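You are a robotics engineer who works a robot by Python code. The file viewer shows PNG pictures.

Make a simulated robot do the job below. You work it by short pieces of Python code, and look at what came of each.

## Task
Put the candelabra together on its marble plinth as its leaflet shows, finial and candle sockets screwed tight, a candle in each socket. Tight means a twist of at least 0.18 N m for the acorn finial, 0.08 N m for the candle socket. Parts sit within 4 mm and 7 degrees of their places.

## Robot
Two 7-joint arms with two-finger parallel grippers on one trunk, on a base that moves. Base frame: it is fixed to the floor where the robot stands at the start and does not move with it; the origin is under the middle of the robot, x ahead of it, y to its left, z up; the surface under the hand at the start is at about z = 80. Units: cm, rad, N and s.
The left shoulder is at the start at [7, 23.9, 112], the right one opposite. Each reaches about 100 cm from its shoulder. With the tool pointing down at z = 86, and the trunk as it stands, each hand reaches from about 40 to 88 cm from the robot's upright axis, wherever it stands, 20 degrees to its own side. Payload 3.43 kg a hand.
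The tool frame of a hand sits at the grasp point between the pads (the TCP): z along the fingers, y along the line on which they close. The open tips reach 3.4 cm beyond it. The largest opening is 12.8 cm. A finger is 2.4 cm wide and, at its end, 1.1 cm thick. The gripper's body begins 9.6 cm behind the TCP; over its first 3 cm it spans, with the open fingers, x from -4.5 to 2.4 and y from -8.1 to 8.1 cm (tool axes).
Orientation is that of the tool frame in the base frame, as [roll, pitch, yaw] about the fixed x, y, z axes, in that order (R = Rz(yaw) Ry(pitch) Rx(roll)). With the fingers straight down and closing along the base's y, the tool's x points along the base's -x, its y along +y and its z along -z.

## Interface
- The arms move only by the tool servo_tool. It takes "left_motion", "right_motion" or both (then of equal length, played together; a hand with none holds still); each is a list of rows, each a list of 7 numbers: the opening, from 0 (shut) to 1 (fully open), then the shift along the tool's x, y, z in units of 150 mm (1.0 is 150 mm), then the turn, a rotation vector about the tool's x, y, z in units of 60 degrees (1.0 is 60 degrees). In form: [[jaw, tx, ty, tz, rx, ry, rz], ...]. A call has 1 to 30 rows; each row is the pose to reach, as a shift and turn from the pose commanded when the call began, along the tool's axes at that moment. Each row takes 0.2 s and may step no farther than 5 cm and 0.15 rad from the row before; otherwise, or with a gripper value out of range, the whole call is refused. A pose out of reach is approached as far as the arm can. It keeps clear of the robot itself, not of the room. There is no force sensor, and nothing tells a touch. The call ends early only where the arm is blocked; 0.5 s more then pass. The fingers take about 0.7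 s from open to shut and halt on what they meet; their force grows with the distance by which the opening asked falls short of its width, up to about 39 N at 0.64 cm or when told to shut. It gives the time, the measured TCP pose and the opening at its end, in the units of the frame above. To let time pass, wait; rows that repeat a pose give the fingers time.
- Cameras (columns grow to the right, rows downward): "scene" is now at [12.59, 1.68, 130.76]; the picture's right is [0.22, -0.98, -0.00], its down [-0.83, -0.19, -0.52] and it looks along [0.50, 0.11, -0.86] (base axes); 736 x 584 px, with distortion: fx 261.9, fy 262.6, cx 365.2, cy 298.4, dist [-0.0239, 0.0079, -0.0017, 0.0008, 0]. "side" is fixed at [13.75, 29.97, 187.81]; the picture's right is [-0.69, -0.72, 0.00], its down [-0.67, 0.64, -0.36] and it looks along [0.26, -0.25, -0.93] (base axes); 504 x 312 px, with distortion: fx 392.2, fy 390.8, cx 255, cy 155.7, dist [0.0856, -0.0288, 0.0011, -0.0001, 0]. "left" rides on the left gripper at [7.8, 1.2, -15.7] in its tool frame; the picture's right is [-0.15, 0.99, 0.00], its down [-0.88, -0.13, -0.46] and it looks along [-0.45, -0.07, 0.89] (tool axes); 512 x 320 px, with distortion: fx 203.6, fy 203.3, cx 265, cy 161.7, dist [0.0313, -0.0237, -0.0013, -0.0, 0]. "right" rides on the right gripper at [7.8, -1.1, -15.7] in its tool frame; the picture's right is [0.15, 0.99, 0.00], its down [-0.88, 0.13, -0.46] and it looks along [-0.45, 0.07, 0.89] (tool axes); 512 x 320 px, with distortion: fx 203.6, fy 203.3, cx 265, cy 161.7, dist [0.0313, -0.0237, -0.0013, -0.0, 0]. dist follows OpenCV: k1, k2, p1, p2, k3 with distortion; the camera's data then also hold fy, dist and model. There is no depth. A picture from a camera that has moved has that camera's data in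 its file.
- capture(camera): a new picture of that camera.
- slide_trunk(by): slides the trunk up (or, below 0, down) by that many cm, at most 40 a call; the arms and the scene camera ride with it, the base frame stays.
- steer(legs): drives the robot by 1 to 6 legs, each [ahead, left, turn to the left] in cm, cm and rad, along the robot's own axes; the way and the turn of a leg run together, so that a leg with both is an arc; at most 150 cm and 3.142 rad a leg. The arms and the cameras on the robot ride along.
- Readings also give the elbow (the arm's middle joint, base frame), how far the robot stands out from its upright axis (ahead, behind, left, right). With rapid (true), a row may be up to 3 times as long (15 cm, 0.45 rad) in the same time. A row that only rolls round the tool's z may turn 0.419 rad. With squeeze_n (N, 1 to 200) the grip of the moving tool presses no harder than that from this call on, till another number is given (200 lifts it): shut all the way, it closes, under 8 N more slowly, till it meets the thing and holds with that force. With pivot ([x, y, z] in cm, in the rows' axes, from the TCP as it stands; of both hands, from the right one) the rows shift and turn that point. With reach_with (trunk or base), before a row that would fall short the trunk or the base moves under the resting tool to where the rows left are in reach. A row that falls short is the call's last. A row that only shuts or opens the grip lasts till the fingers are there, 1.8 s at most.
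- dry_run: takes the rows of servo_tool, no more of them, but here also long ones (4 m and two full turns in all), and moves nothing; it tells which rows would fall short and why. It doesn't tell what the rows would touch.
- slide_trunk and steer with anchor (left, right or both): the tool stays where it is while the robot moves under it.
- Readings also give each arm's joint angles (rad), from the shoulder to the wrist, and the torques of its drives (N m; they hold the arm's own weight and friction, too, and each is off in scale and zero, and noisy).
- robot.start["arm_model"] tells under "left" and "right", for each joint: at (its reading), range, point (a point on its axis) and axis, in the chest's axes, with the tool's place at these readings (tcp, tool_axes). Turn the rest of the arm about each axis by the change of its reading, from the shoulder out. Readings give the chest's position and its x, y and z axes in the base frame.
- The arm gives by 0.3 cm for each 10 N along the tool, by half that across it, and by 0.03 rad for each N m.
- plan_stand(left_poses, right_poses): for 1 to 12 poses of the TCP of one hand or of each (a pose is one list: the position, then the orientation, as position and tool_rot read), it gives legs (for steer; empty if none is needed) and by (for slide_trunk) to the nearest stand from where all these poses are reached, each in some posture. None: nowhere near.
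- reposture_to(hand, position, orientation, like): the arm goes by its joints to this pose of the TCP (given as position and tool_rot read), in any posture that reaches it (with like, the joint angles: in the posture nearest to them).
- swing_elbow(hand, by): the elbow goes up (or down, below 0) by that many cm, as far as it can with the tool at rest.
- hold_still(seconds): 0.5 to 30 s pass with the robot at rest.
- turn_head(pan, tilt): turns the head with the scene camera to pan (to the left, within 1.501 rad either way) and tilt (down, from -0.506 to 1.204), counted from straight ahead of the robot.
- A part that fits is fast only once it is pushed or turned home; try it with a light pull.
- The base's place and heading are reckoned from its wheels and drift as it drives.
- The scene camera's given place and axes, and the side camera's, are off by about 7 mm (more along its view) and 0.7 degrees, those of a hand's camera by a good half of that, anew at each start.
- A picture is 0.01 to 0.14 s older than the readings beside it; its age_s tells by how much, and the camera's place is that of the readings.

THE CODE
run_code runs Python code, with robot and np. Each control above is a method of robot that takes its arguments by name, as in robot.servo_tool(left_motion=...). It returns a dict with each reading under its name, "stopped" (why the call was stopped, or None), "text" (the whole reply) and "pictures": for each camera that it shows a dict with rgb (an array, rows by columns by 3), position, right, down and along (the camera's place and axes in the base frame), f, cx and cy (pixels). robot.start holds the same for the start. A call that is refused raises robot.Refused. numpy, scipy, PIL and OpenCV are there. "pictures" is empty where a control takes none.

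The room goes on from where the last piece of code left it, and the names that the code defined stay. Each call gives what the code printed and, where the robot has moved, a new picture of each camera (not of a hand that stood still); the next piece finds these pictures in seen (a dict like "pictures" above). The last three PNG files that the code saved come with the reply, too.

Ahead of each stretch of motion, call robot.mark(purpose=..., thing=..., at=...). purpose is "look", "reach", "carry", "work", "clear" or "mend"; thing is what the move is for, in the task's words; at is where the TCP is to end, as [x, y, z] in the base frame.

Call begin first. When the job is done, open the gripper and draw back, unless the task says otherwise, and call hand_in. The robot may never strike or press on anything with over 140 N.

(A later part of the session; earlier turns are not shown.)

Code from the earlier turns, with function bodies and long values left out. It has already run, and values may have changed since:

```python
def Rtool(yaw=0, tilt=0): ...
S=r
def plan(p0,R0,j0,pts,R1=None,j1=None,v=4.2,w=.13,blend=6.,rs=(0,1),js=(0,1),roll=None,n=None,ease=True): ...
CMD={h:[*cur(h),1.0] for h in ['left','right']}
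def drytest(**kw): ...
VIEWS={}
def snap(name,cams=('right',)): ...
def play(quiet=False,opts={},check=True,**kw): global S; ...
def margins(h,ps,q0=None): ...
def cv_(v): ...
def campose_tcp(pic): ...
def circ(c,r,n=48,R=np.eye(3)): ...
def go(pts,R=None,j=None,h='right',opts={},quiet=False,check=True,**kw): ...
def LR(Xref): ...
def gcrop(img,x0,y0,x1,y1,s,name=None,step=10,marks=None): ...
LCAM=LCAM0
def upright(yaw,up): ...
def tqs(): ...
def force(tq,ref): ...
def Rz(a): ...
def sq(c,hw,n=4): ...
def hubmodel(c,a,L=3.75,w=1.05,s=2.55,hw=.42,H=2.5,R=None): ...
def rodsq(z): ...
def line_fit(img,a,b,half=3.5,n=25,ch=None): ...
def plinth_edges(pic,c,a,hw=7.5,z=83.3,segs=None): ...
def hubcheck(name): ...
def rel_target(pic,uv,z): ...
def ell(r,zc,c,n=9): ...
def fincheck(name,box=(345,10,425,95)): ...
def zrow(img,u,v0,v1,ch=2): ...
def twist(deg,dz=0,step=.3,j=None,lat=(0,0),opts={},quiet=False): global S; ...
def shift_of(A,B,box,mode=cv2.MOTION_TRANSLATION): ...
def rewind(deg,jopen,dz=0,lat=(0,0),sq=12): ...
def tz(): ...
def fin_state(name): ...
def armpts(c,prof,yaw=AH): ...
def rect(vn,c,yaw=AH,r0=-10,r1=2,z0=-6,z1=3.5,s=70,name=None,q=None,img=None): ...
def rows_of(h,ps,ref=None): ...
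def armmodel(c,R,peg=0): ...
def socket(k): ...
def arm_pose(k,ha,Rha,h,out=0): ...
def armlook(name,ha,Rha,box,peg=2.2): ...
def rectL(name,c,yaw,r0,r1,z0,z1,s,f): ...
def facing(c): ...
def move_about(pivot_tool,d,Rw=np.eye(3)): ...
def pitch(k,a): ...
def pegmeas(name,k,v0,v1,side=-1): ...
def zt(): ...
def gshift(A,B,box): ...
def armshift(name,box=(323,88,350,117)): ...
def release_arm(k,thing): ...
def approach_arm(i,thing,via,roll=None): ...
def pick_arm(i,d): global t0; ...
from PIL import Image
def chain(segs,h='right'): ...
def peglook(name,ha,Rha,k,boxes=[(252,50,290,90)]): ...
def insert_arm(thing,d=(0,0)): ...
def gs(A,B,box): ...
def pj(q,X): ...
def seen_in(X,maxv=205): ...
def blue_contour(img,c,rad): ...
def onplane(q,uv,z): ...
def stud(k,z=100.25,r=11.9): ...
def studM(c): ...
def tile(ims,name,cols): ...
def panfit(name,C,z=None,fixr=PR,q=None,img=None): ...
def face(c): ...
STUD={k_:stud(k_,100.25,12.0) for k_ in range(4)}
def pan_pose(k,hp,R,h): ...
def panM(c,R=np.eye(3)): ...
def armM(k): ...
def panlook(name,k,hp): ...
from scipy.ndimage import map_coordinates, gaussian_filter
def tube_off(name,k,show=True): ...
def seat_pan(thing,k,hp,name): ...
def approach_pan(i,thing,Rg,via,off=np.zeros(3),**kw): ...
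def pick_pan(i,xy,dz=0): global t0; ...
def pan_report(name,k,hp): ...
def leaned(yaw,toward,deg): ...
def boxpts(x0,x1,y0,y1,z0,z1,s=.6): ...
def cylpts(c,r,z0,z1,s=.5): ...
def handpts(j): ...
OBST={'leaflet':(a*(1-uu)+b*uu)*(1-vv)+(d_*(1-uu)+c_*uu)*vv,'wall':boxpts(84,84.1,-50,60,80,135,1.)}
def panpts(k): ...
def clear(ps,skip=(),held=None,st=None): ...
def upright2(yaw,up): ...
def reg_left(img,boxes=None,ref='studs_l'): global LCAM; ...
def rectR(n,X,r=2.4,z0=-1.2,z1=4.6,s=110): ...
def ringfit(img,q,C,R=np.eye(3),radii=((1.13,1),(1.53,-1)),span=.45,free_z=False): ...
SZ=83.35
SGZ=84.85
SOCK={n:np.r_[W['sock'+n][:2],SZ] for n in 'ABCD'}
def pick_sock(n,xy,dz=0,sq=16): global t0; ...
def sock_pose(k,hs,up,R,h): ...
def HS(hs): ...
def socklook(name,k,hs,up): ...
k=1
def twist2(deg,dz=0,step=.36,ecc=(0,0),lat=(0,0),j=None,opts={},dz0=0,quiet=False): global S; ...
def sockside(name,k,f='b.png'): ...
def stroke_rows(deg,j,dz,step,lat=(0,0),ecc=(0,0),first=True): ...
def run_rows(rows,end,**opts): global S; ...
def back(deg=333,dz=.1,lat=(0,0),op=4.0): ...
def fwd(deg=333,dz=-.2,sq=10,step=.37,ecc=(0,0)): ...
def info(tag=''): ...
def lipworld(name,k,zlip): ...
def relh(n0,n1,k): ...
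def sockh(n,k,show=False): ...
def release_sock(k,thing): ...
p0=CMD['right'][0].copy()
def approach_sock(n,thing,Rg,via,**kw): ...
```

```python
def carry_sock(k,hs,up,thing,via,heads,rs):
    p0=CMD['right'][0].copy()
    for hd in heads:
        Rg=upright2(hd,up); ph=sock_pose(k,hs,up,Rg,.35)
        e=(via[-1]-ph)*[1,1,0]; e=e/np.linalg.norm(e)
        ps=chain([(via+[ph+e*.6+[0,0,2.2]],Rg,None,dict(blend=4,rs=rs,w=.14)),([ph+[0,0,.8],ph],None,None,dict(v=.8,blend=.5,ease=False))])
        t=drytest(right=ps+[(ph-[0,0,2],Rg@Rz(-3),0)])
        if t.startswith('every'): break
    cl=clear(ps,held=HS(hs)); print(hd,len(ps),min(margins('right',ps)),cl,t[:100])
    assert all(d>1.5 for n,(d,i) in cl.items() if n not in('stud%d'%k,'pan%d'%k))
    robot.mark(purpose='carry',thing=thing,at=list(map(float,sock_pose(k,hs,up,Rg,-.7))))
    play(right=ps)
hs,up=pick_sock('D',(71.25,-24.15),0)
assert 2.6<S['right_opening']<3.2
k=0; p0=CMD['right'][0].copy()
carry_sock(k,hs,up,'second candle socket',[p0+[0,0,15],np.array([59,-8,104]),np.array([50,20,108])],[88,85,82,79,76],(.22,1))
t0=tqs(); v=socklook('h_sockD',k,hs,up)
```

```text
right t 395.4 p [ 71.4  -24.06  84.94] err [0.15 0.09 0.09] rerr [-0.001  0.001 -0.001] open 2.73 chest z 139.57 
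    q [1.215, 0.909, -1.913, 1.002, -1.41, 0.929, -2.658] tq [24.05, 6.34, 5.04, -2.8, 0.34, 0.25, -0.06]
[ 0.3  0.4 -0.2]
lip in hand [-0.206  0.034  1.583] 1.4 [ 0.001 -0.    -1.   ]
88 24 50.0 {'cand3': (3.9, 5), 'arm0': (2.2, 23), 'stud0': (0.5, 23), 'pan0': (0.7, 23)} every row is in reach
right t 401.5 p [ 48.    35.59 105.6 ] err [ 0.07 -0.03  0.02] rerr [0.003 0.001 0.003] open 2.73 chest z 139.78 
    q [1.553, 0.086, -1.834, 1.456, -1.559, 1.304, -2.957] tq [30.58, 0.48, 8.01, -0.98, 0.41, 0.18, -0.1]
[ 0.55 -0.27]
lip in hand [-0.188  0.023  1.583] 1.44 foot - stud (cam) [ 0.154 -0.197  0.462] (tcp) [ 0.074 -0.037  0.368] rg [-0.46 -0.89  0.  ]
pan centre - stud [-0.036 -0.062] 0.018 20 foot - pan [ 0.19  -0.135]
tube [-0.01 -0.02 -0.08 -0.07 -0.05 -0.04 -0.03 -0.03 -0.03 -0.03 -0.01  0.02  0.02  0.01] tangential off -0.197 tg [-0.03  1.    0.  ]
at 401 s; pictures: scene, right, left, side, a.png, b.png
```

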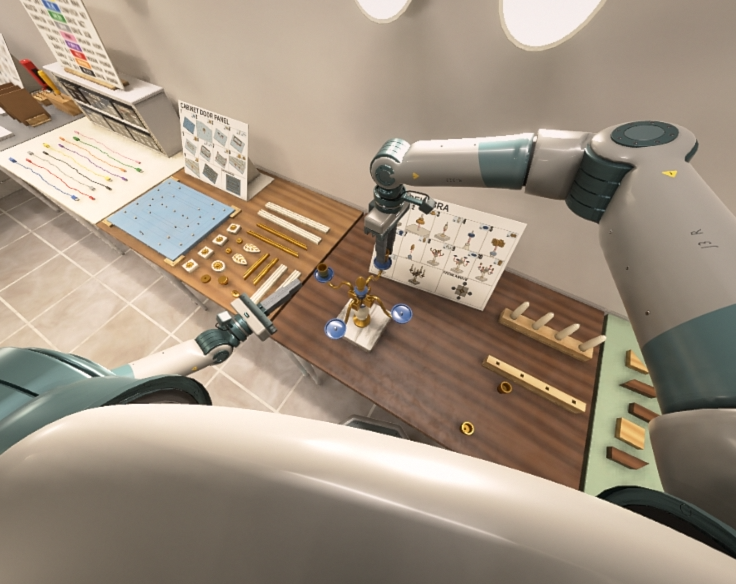

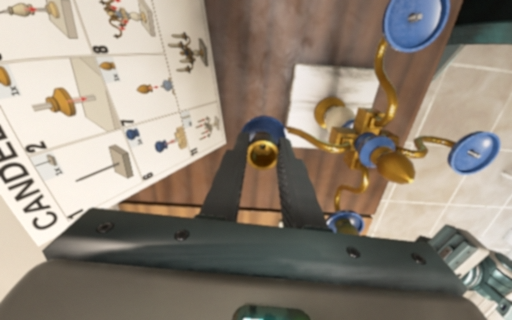

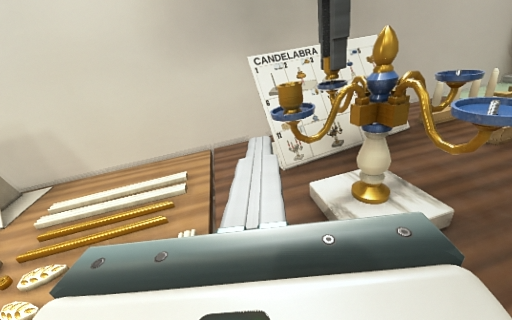

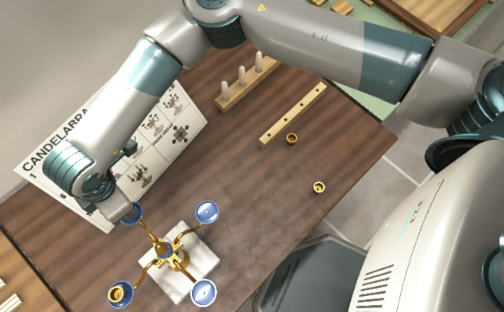

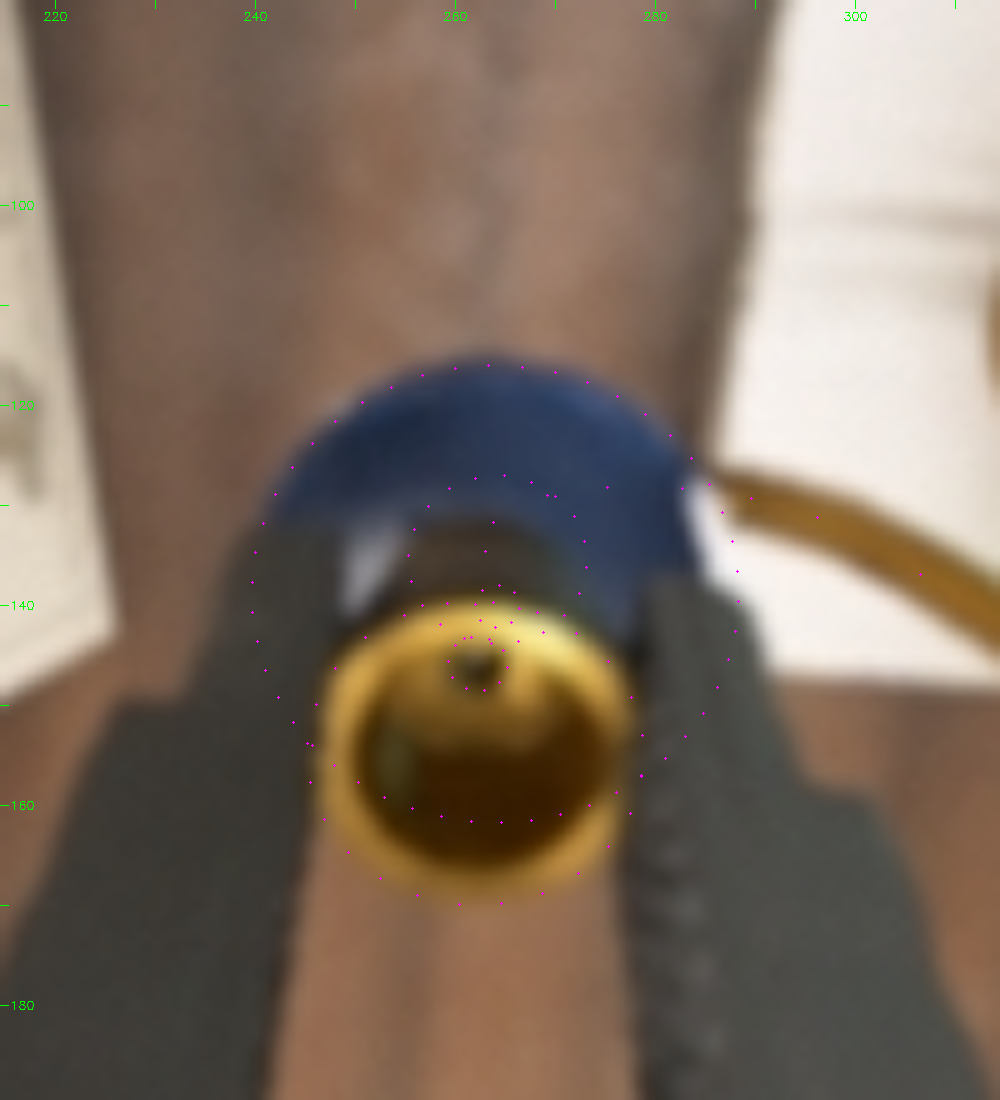

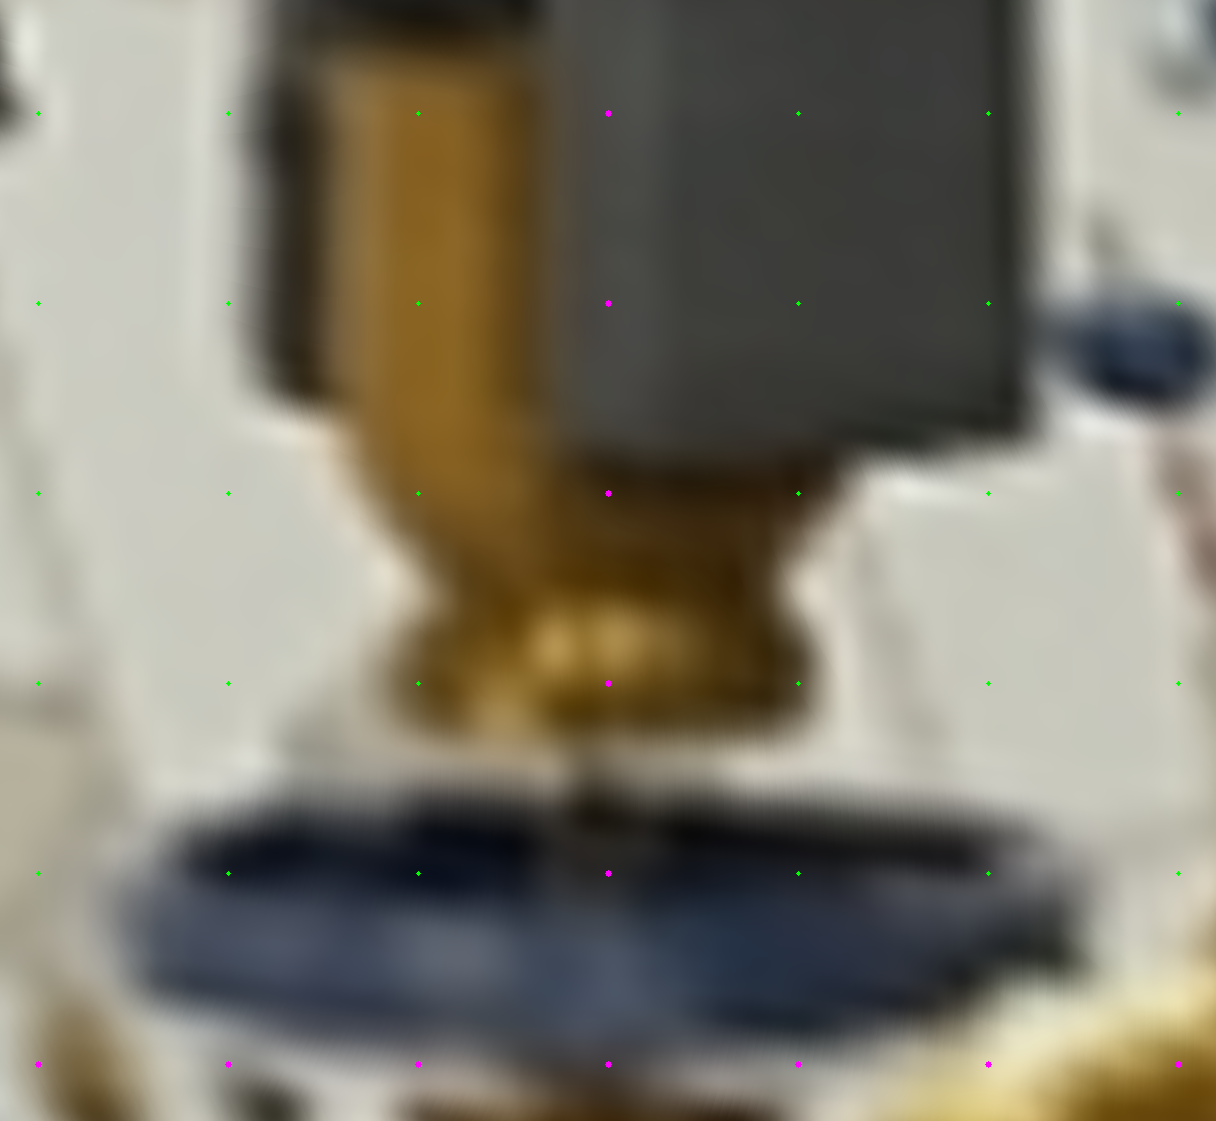

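```python
p0=CMD['right'][0].copy()
go([p0+[-.14,.09,-.02],p0+[-.14,.09,-.08],p0+[-.14,.09,-.75]],n=4,ease=False,blend=.03)
v=socklook('h_sockDb',k,hs,up); print(force(tqs(),t0))
```

```text
right t 402.7 p [ 47.85  35.68 104.82] err [ 0.06 -0.03 -0.01] rerr [ 0.003 -0.     0.003] open 2.73 chest z 139.78 
    q [1.543, 0.08, -1.841, 1.454, -1.571, 1.295, -2.951] tq [30.02, -0.02, 7.84, -0.65, 0.37, 0.06, -0.08]
[ 0.61 -0.23]
lip in hand [-0.187  0.025  1.583] 1.47 foot - stud (cam) [-0.142  0.027 -0.454] (tcp) [-0.072  0.051 -0.412] rg [-0.46 -0.89  0.  ]
pan centre - stud [-0.129  0.055] 0.019 17 foot - pan [-0.014 -0.028]
tube [ 0.06  0.05 -0.01 -0.03 -0.01 -0.01  0.01  0.01  0.02  0.01  0.04  0.07  0.07  0.07] tangential off -0.013 tg [-0.03  1.    0.  ]
[ 0.2 -0.5  1. ]
at 403 s; pictures: scene, right, side, a.png, b.png
```

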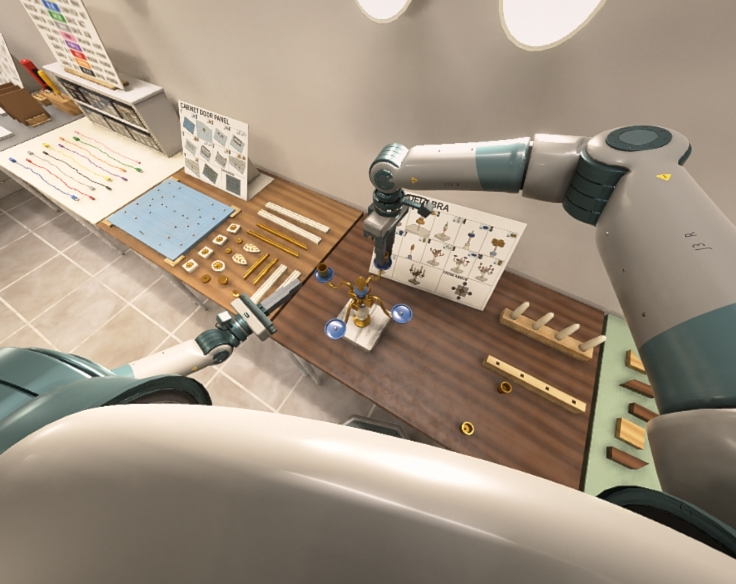

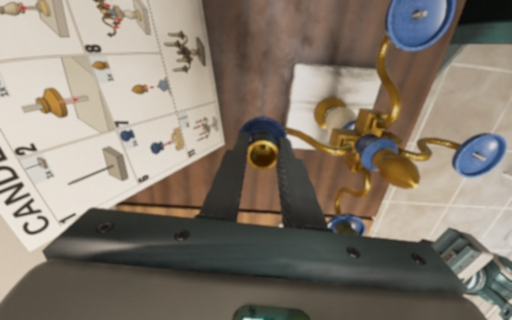

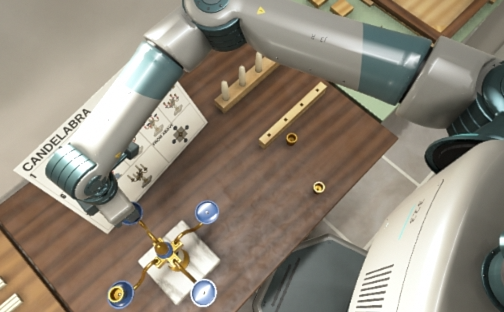

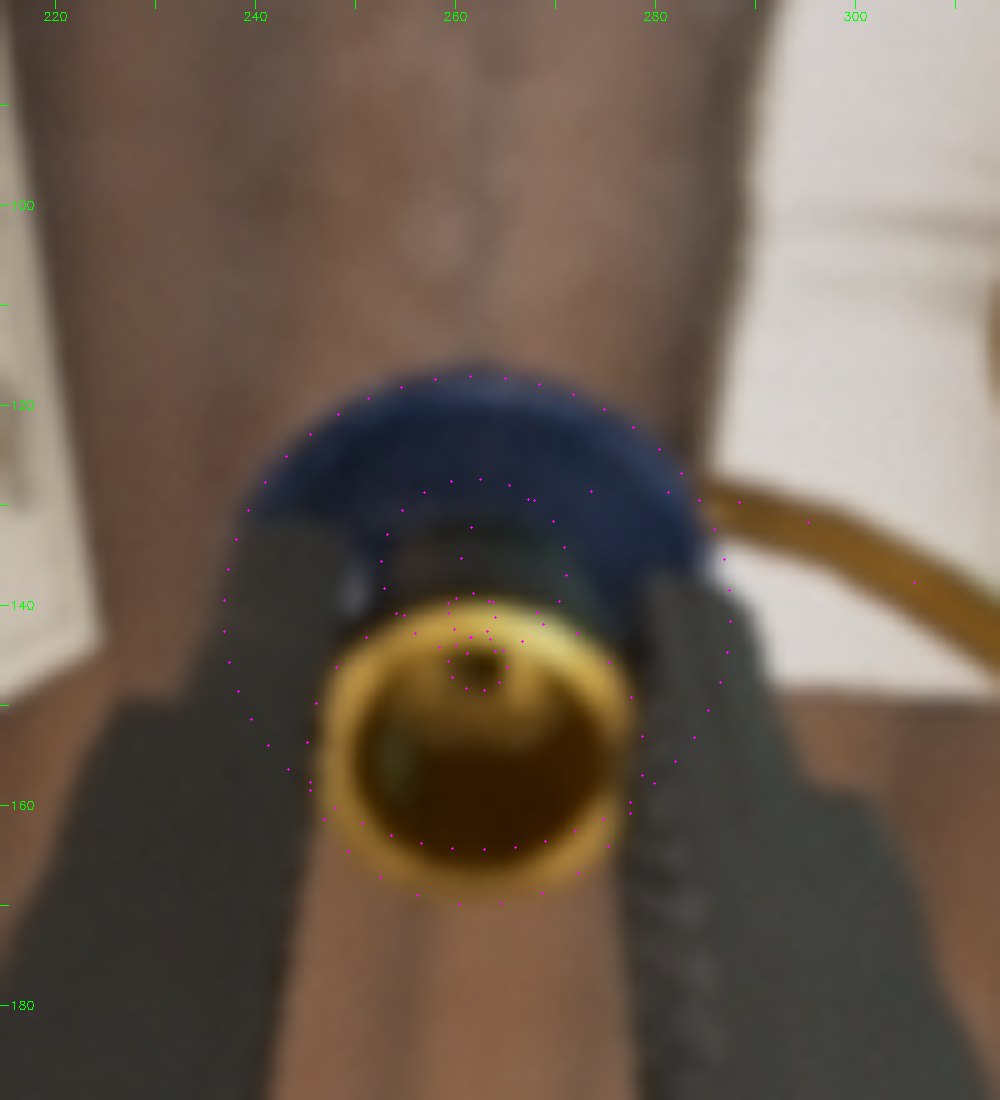

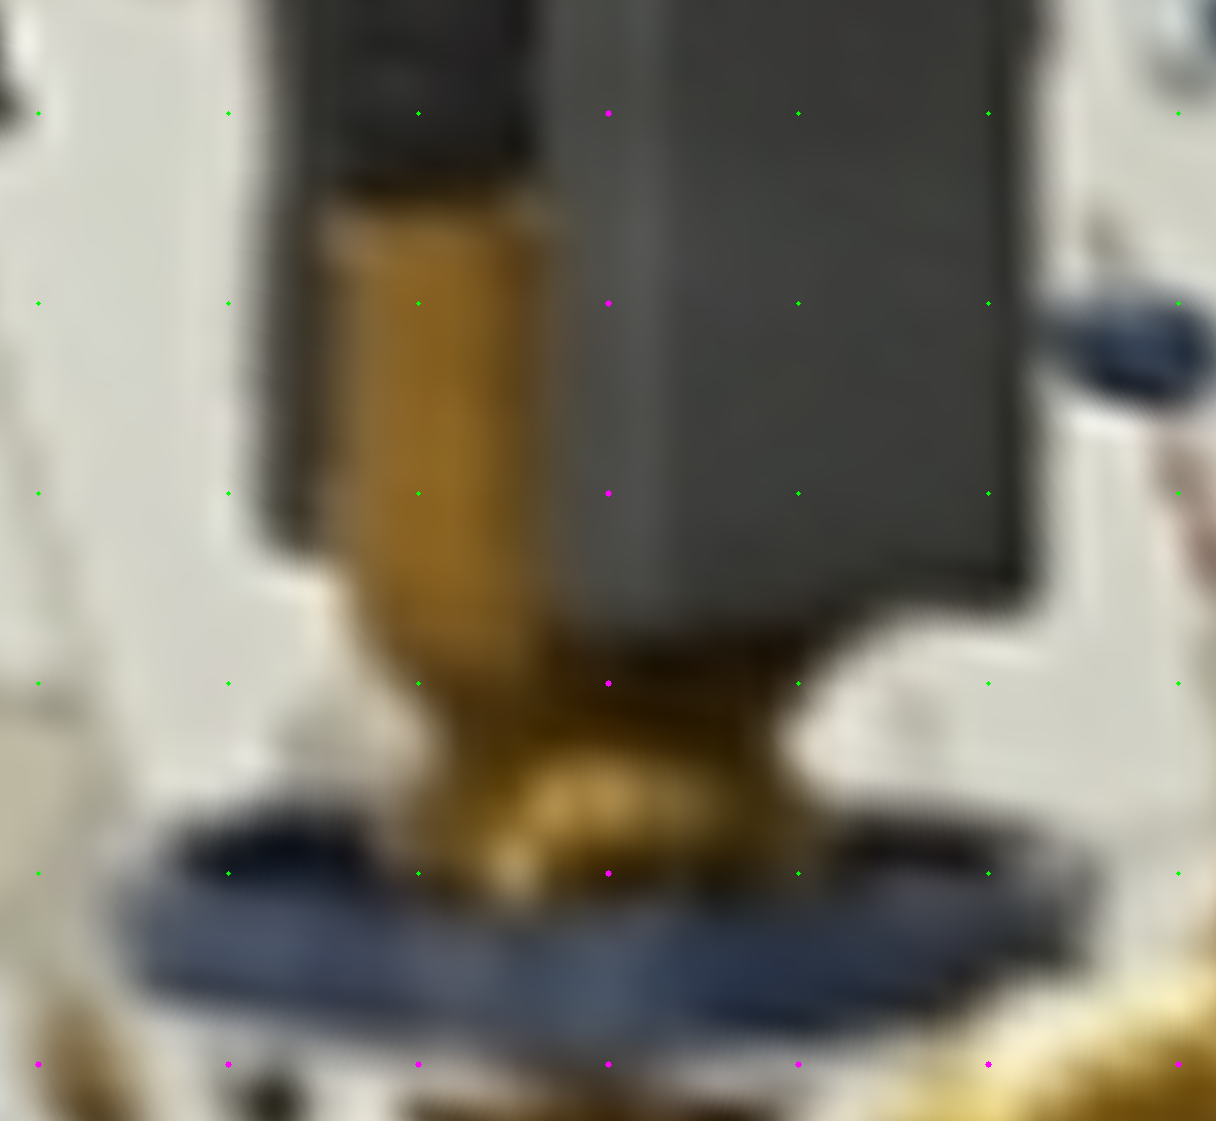

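```python
def screw3(n,k,hs,thing):
    p0=CMD['right'][0].copy(); zc=100.25-.7+hs[2]+3.4
    go([[p0[0],p0[1],zc-.2]],n=2,ease=False,quiet=True); info('on thread')
    assert force(tqs(),t0)[2]<9 and zt()<zc+.15
    sockside('u_sock%s0'%n,k,None); print(np.round(sockh('u_sock%s0'%n,k),3))
    robot.mark(purpose='work',thing=thing,at=list(map(float,CMD['right'][0]-[0,0,.3])))
    twist2(333,dz=-.1,ecc=hs[:2],step=.37,opts=dict(squeeze_n=11),quiet=True); info('fwd1')
    lat=(CMD['right'][1]@np.r_[hs[:2],0])[:2]; ims=[]
    for i in (1,2,3):
        back(333,dz=.1,lat=lat)
        ims.append(Image.fromarray(sockside('u_sock%s%d'%(n,i),k,None))); lw=lipworld('u_sock%s%d'%(n,i),k,102.83-.08*i)
        print('  height',np.round(sockh('u_sock%s%d'%(n,i),k),3),'lip',lw[2].round(2),lw[1])
        lat=np.zeros(2)
        if i==3: break
        fwd(333,dz=-.19,sq=11); info('fwd%d'%(i+1))
        if tz()[0]>.06: break
    tile([ims[0],ims[-1]],'b.png',2)
screw3('D',0,np.array([-.19,.025,1.58]),'second candle socket')
```

```text
on thread t 403.3 p [ 47.75  35.73 104.74] err [-0.04  0.02  0.41] open 2.73 q7 -2.955 F [ 3.4 -0.2  4.8] tz (-0.11, 0.0027)
Traceback (most recent call last):
  File "code148", line 18, in <module>
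    screw3('D',0,np.array([-.19,.025,1.58]),'second candle socket')
    ~~~~~~^^^^^^^^^^^^^^^^^^^^^^^^^^^^^^^^^^^^^^^^^^^^^^^^^^^^^^^^^
  File "code148", line 4, in screw3
    assert force(tqs(),t0)[2]<9 and zt()<zc+.15
           ^^^^^^^^^^^^^^^^^^^^^^^^^^^^^^^^^^^^
AssertionError
at 403 s; pictures: scene, side
```

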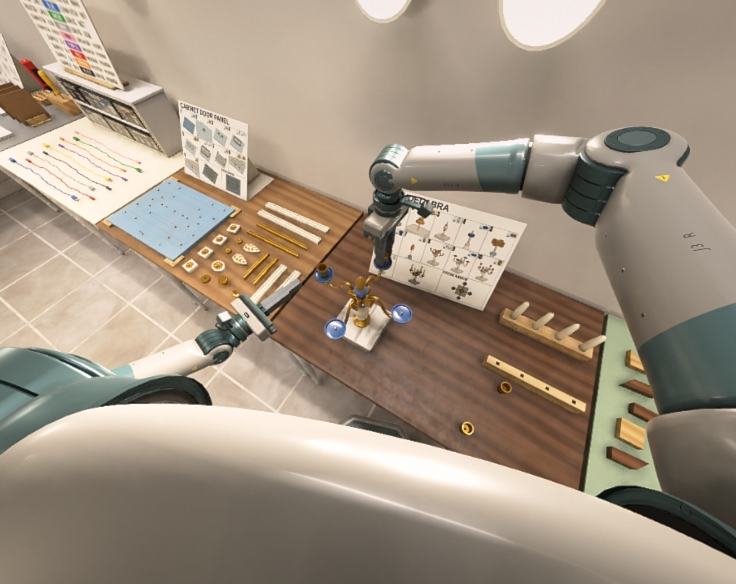

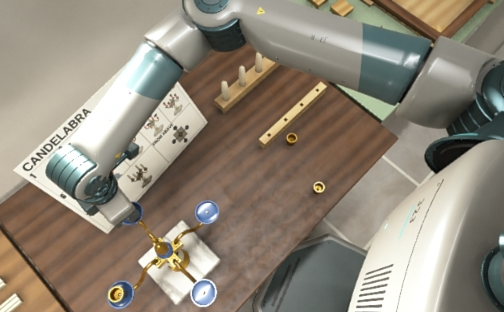

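```python
v=socklook('h_sockDc',k,hs,up)
for n in ['h_sockD','h_sockDb','h_sockDc']: print(np.round(sockh(n,0),3),VIEWS[n+'_r']['tcp'][0])
for n in ['h_sockAb','h_sockAc']: print(np.round(sockh(n,1),3),VIEWS[n+'_r']['tcp'][0])
```

```text
[ 0.63 -0.16]
lip in hand [-0.19   0.02   1.583] 1.44 foot - stud (cam) [ 0.058 -0.003 -0.771] (tcp) [-0.183  0.105 -0.492] rg [-0.46 -0.89  0.  ]
pan centre - stud [ 0.052 -0.093] 0.016 15 foot - pan [0.006 0.09 ]
tube [ 0.03 -0.   -0.01 -0.04 -0.03 -0.01 -0.01 -0.   -0.    0.01  0.01  0.03  0.04  0.01] tangential off -0.007 tg [-0.03  1.    0.  ]
[ 1.487  3.3   -0.217] [ 48.    35.59 105.6 ]
[ 1.329  4.394 -0.222] [ 47.85  35.68 104.82]
[ 1.28   4.293 -0.231] [ 47.75  35.73 104.74]
[ 1.287  4.485 -0.282] [ 35.39  47.65 104.87]
[ 0.971  4.178 -0.366] [ 35.38  47.72 104.4 ]
at 403 s; pictures: a.png, b.png
```

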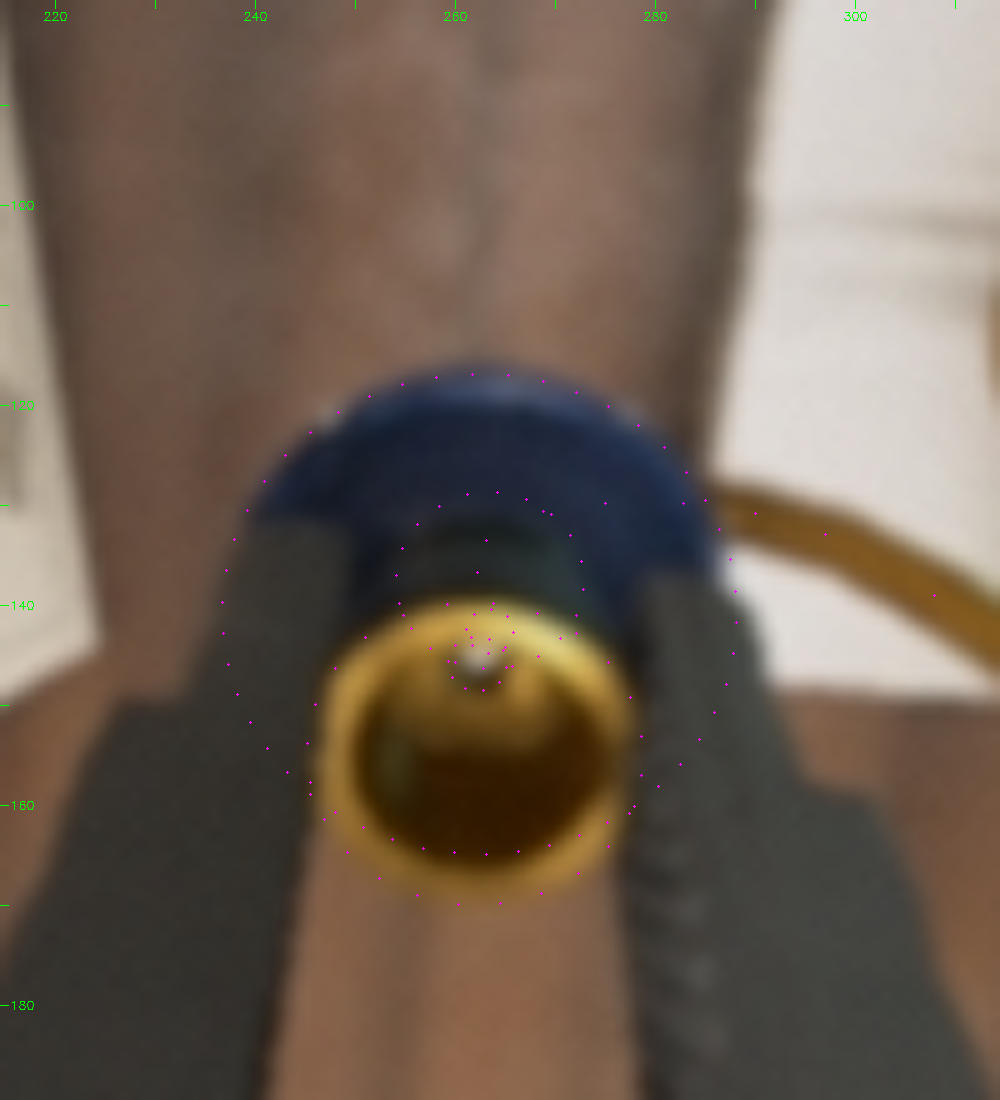

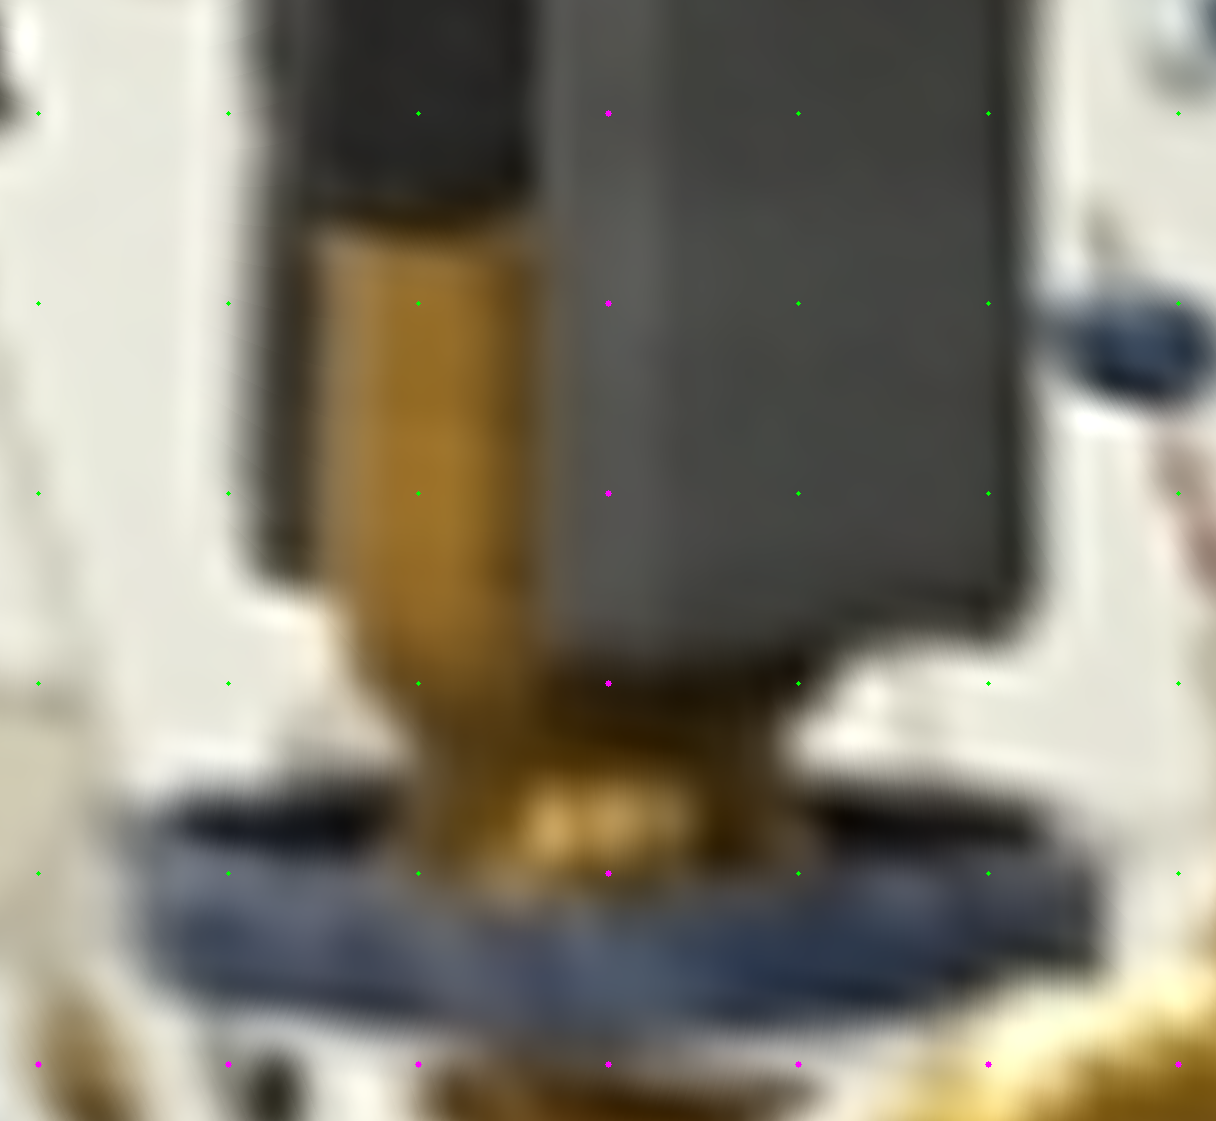

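```python
A=VIEWS['h_sockDb_l']['rgb'];B=VIEWS['h_sockDc_l']['rgb']
for nm,box in [('column',(372,30,400,100)),('hump0',(350,73,365,83)),('bend0',(336,104,352,114)),('pan0',(314,80,326,92)),('hub',(352,106,406,128)),('leaf',(255,55,290,80))]: print(nm,gs(A,B,box))
ims=[]
for I in (A,B): gcrop(I,310,55,380,125,11,'t.png'); ims.append(Image.open('t.png').copy())
tile(ims,'a.png',2)
A=VIEWS['h_sockDb_r']['rgb'];B=VIEWS['h_sockDc_r']['rgb']
ims=[]
for I in (A,B): gcrop(I,285,115,375,185,9,'t.png'); ims.append(Image.open('t.png').copy())
tile(ims,'b.png',2)
```

```text
column [0.04 0.07]
hump0 [-0.11 -0.1 ]
bend0 [ 0.03 -0.43]
pan0 [-0.15 -0.38]
hub [0.09 0.08]
leaf [-0.06  0.01]
at 403 s; pictures: a.png, t.png, b.png
```

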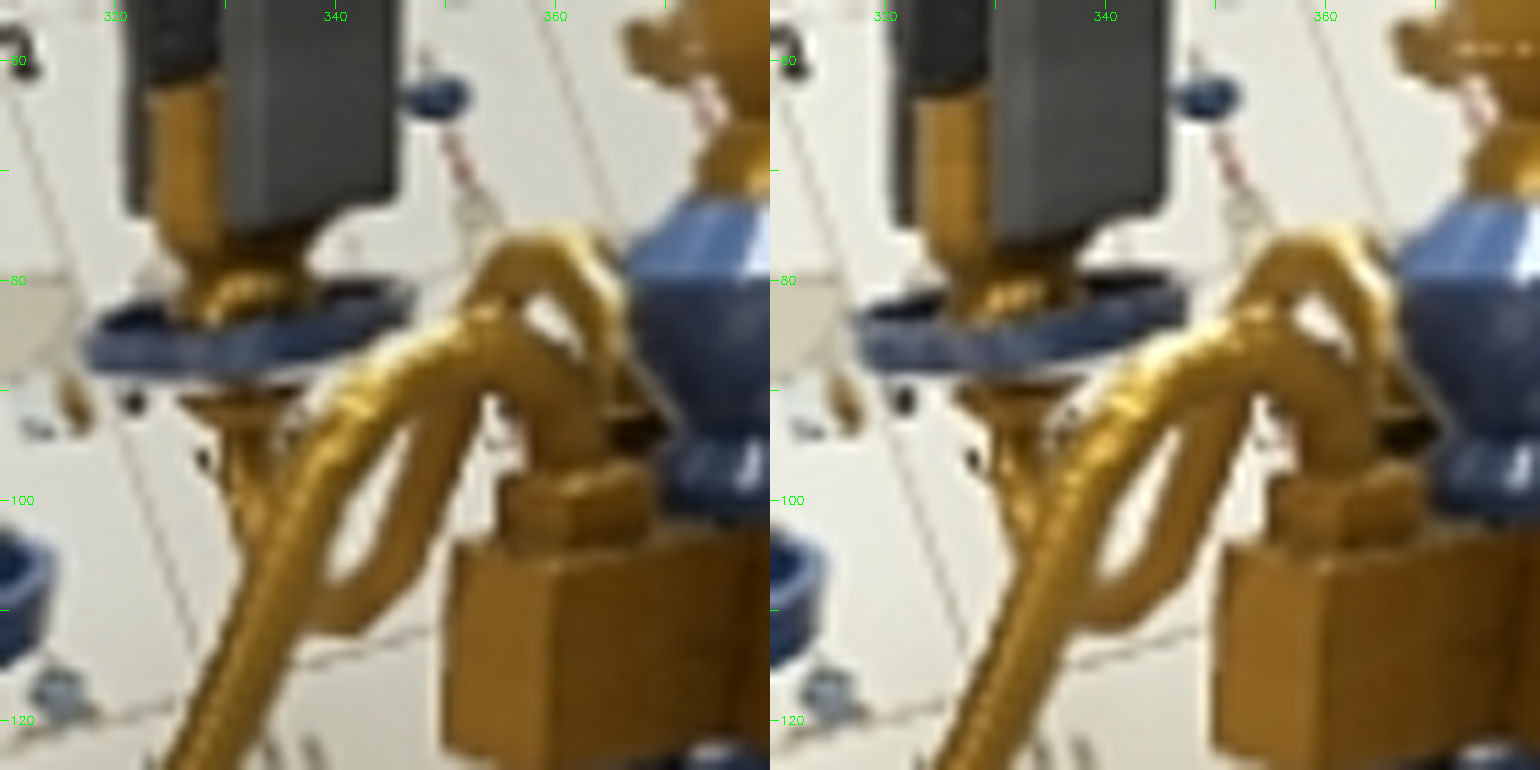

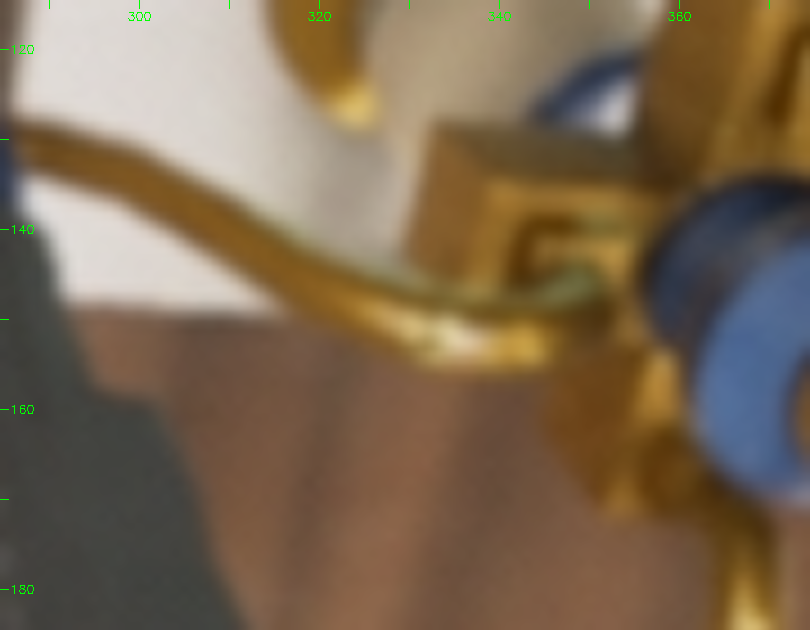

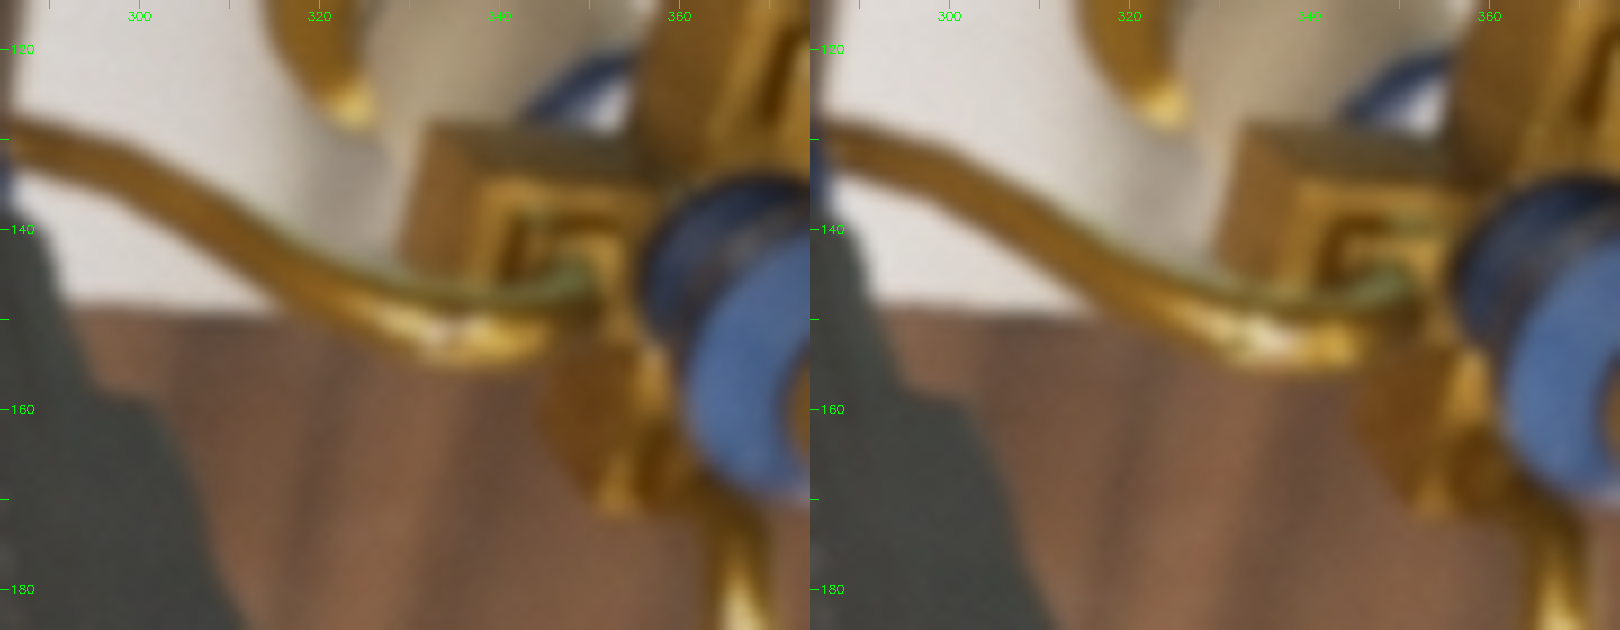

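```python
def strokes(n,k,hs,thing,dz0=0,lat0=(0,0)):
    sockside('u_sock%s0'%n,k,None); print(np.round(sockh('u_sock%s0'%n,k),3))
    robot.mark(purpose='work',thing=thing,at=list(map(float,CMD['right'][0]-[0,0,.3])))
    twist2(333,dz=-.12,dz0=dz0,lat=lat0,ecc=hs[:2],step=.37,opts=dict(squeeze_n=11),quiet=True); info('fwd1')
    lat=(CMD['right'][1]@np.r_[hs[:2],0])[:2]; ims=[]
    for i in (1,2,3):
        back(333,dz=.1,lat=lat)
        ims.append(Image.fromarray(sockside('u_sock%s%d'%(n,i),k,None))); lw=lipworld('u_sock%s%d'%(n,i),k,102.83-.08*i)
        print('  height',np.round(sockh('u_sock%s%d'%(n,i),k),3),'lip',lw[2].round(2),lw[1])
        lat=np.zeros(2)
        if i==3: break
        fwd(333,dz=-.19,sq=11); info('fwd%d'%(i+1))
        if tz()[0]>.06: break
    tile([ims[0],ims[-1]],'b.png',2)
strokes('D',0,np.array([-.19,.025,1.58]),'second candle socket',dz0=.08,lat0=(.08,0))
```

```text
[ 1.283  4.308 -0.234]
fwd1 t 407.3 p [ 48.03  35.63 104.36] err [ 0.07 -0.11  0.07] open 2.74 q7 2.861 F [3.  0.2 3. ] tz (-0.07, -0.0035)
  height [ 1.182  4.12  -0.22 ] lip [0.11 0.  ] 1.59
fwd2 t 416.4 p [ 47.87  35.83 104.35] err [ 0.02 -0.07  0.15] open 2.81 q7 2.854 F [-1.2 -1.3  1. ] tz (-0.06, 0.0055)
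  height [ 1.193  4.043 -0.208] lip [0.04 0.02] 1.59
fwd3 t 425.6 p [ 47.95  36.04 104.11] err [ 0.1   0.14 -0.  ] open 2.86 q7 2.85 F [ 1.5 -1.   2.8] tz (-0.11, -0.0005)
  height [ 1.142  3.933 -0.214] lip [-0.01  0.02] 1.55
at 430 s; pictures: scene, right, side, b.png
```

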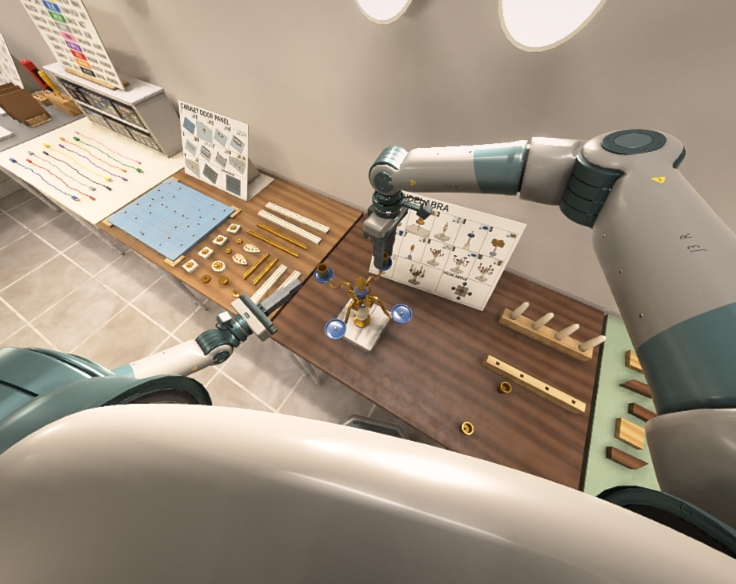

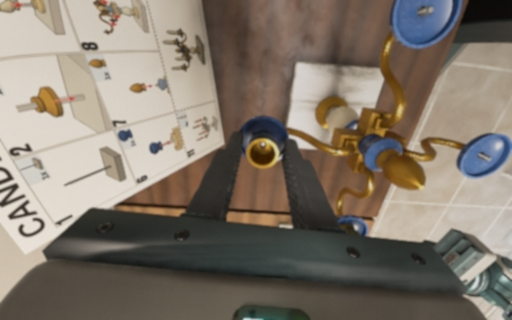

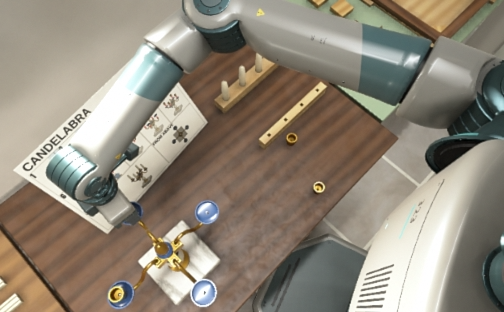

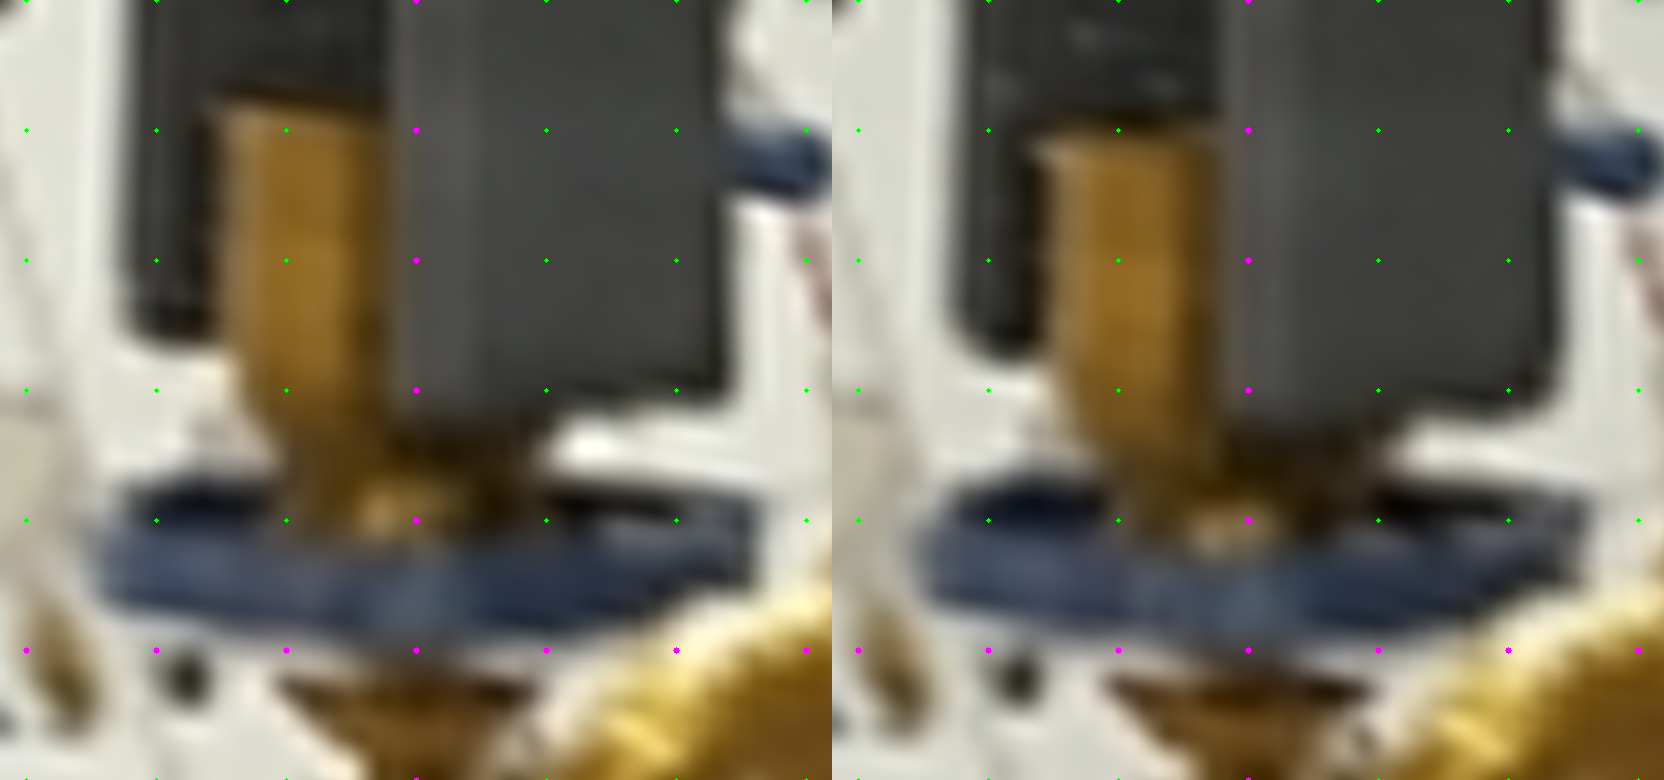

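```python
def tighten(first=140):
    fwd(first,dz=-.12,sq=13,step=.33); info('t%d'%first); tot=first; Q=[tz()[0]]
    while tot<325:
        hi=np.array(Q[-3:])
        if len(Q)>=3 and hi.mean()>.06 and hi.min()>-.01: break
        d=min(15 if Q[-1]>.02 else 45,333-tot)
        twist2(d,step=.26,quiet=True); tot+=d; info('t%d'%tot); Q.append(tz()[0])
    return Q
Q=tighten(); print(Q)
d=sockside('t_sockD5',k,'b.png'); print(sockh('t_sockD5',k))
```

```text
t140 t 433.1 p [ 47.92  35.82 104.27] err [ 0.07 -0.08  0.18] open 2.77 q7 -0.518 F [-1.1 -0.7  0.4] tz (-0.13, 0.003)
t185 t 434.6 p [ 47.93  35.94 104.23] err [0.08 0.04 0.14] open 2.74 q7 0.276 F [1.8 0.3 4.3] tz (0.15, -0.0006)
t200 t 435.6 p [ 48.28  35.98 104.31] err [0.43 0.08 0.22] open 2.82 q7 0.527 F [7.3 1.  6.7] tz (0.25, 0.0052)
t215 t 436.9 p [ 48.67  35.86 104.41] err [ 0.82 -0.04  0.32] open 2.7 q7 0.799 F [17.   1.4  8.1] tz (0.2, 0.0029)
[-0.13, 0.15, 0.25, 0.2]
(np.float64(1.416), np.float64(3.893), np.float64(-0.25))
at 437 s; pictures: scene, right, side, b.png
```

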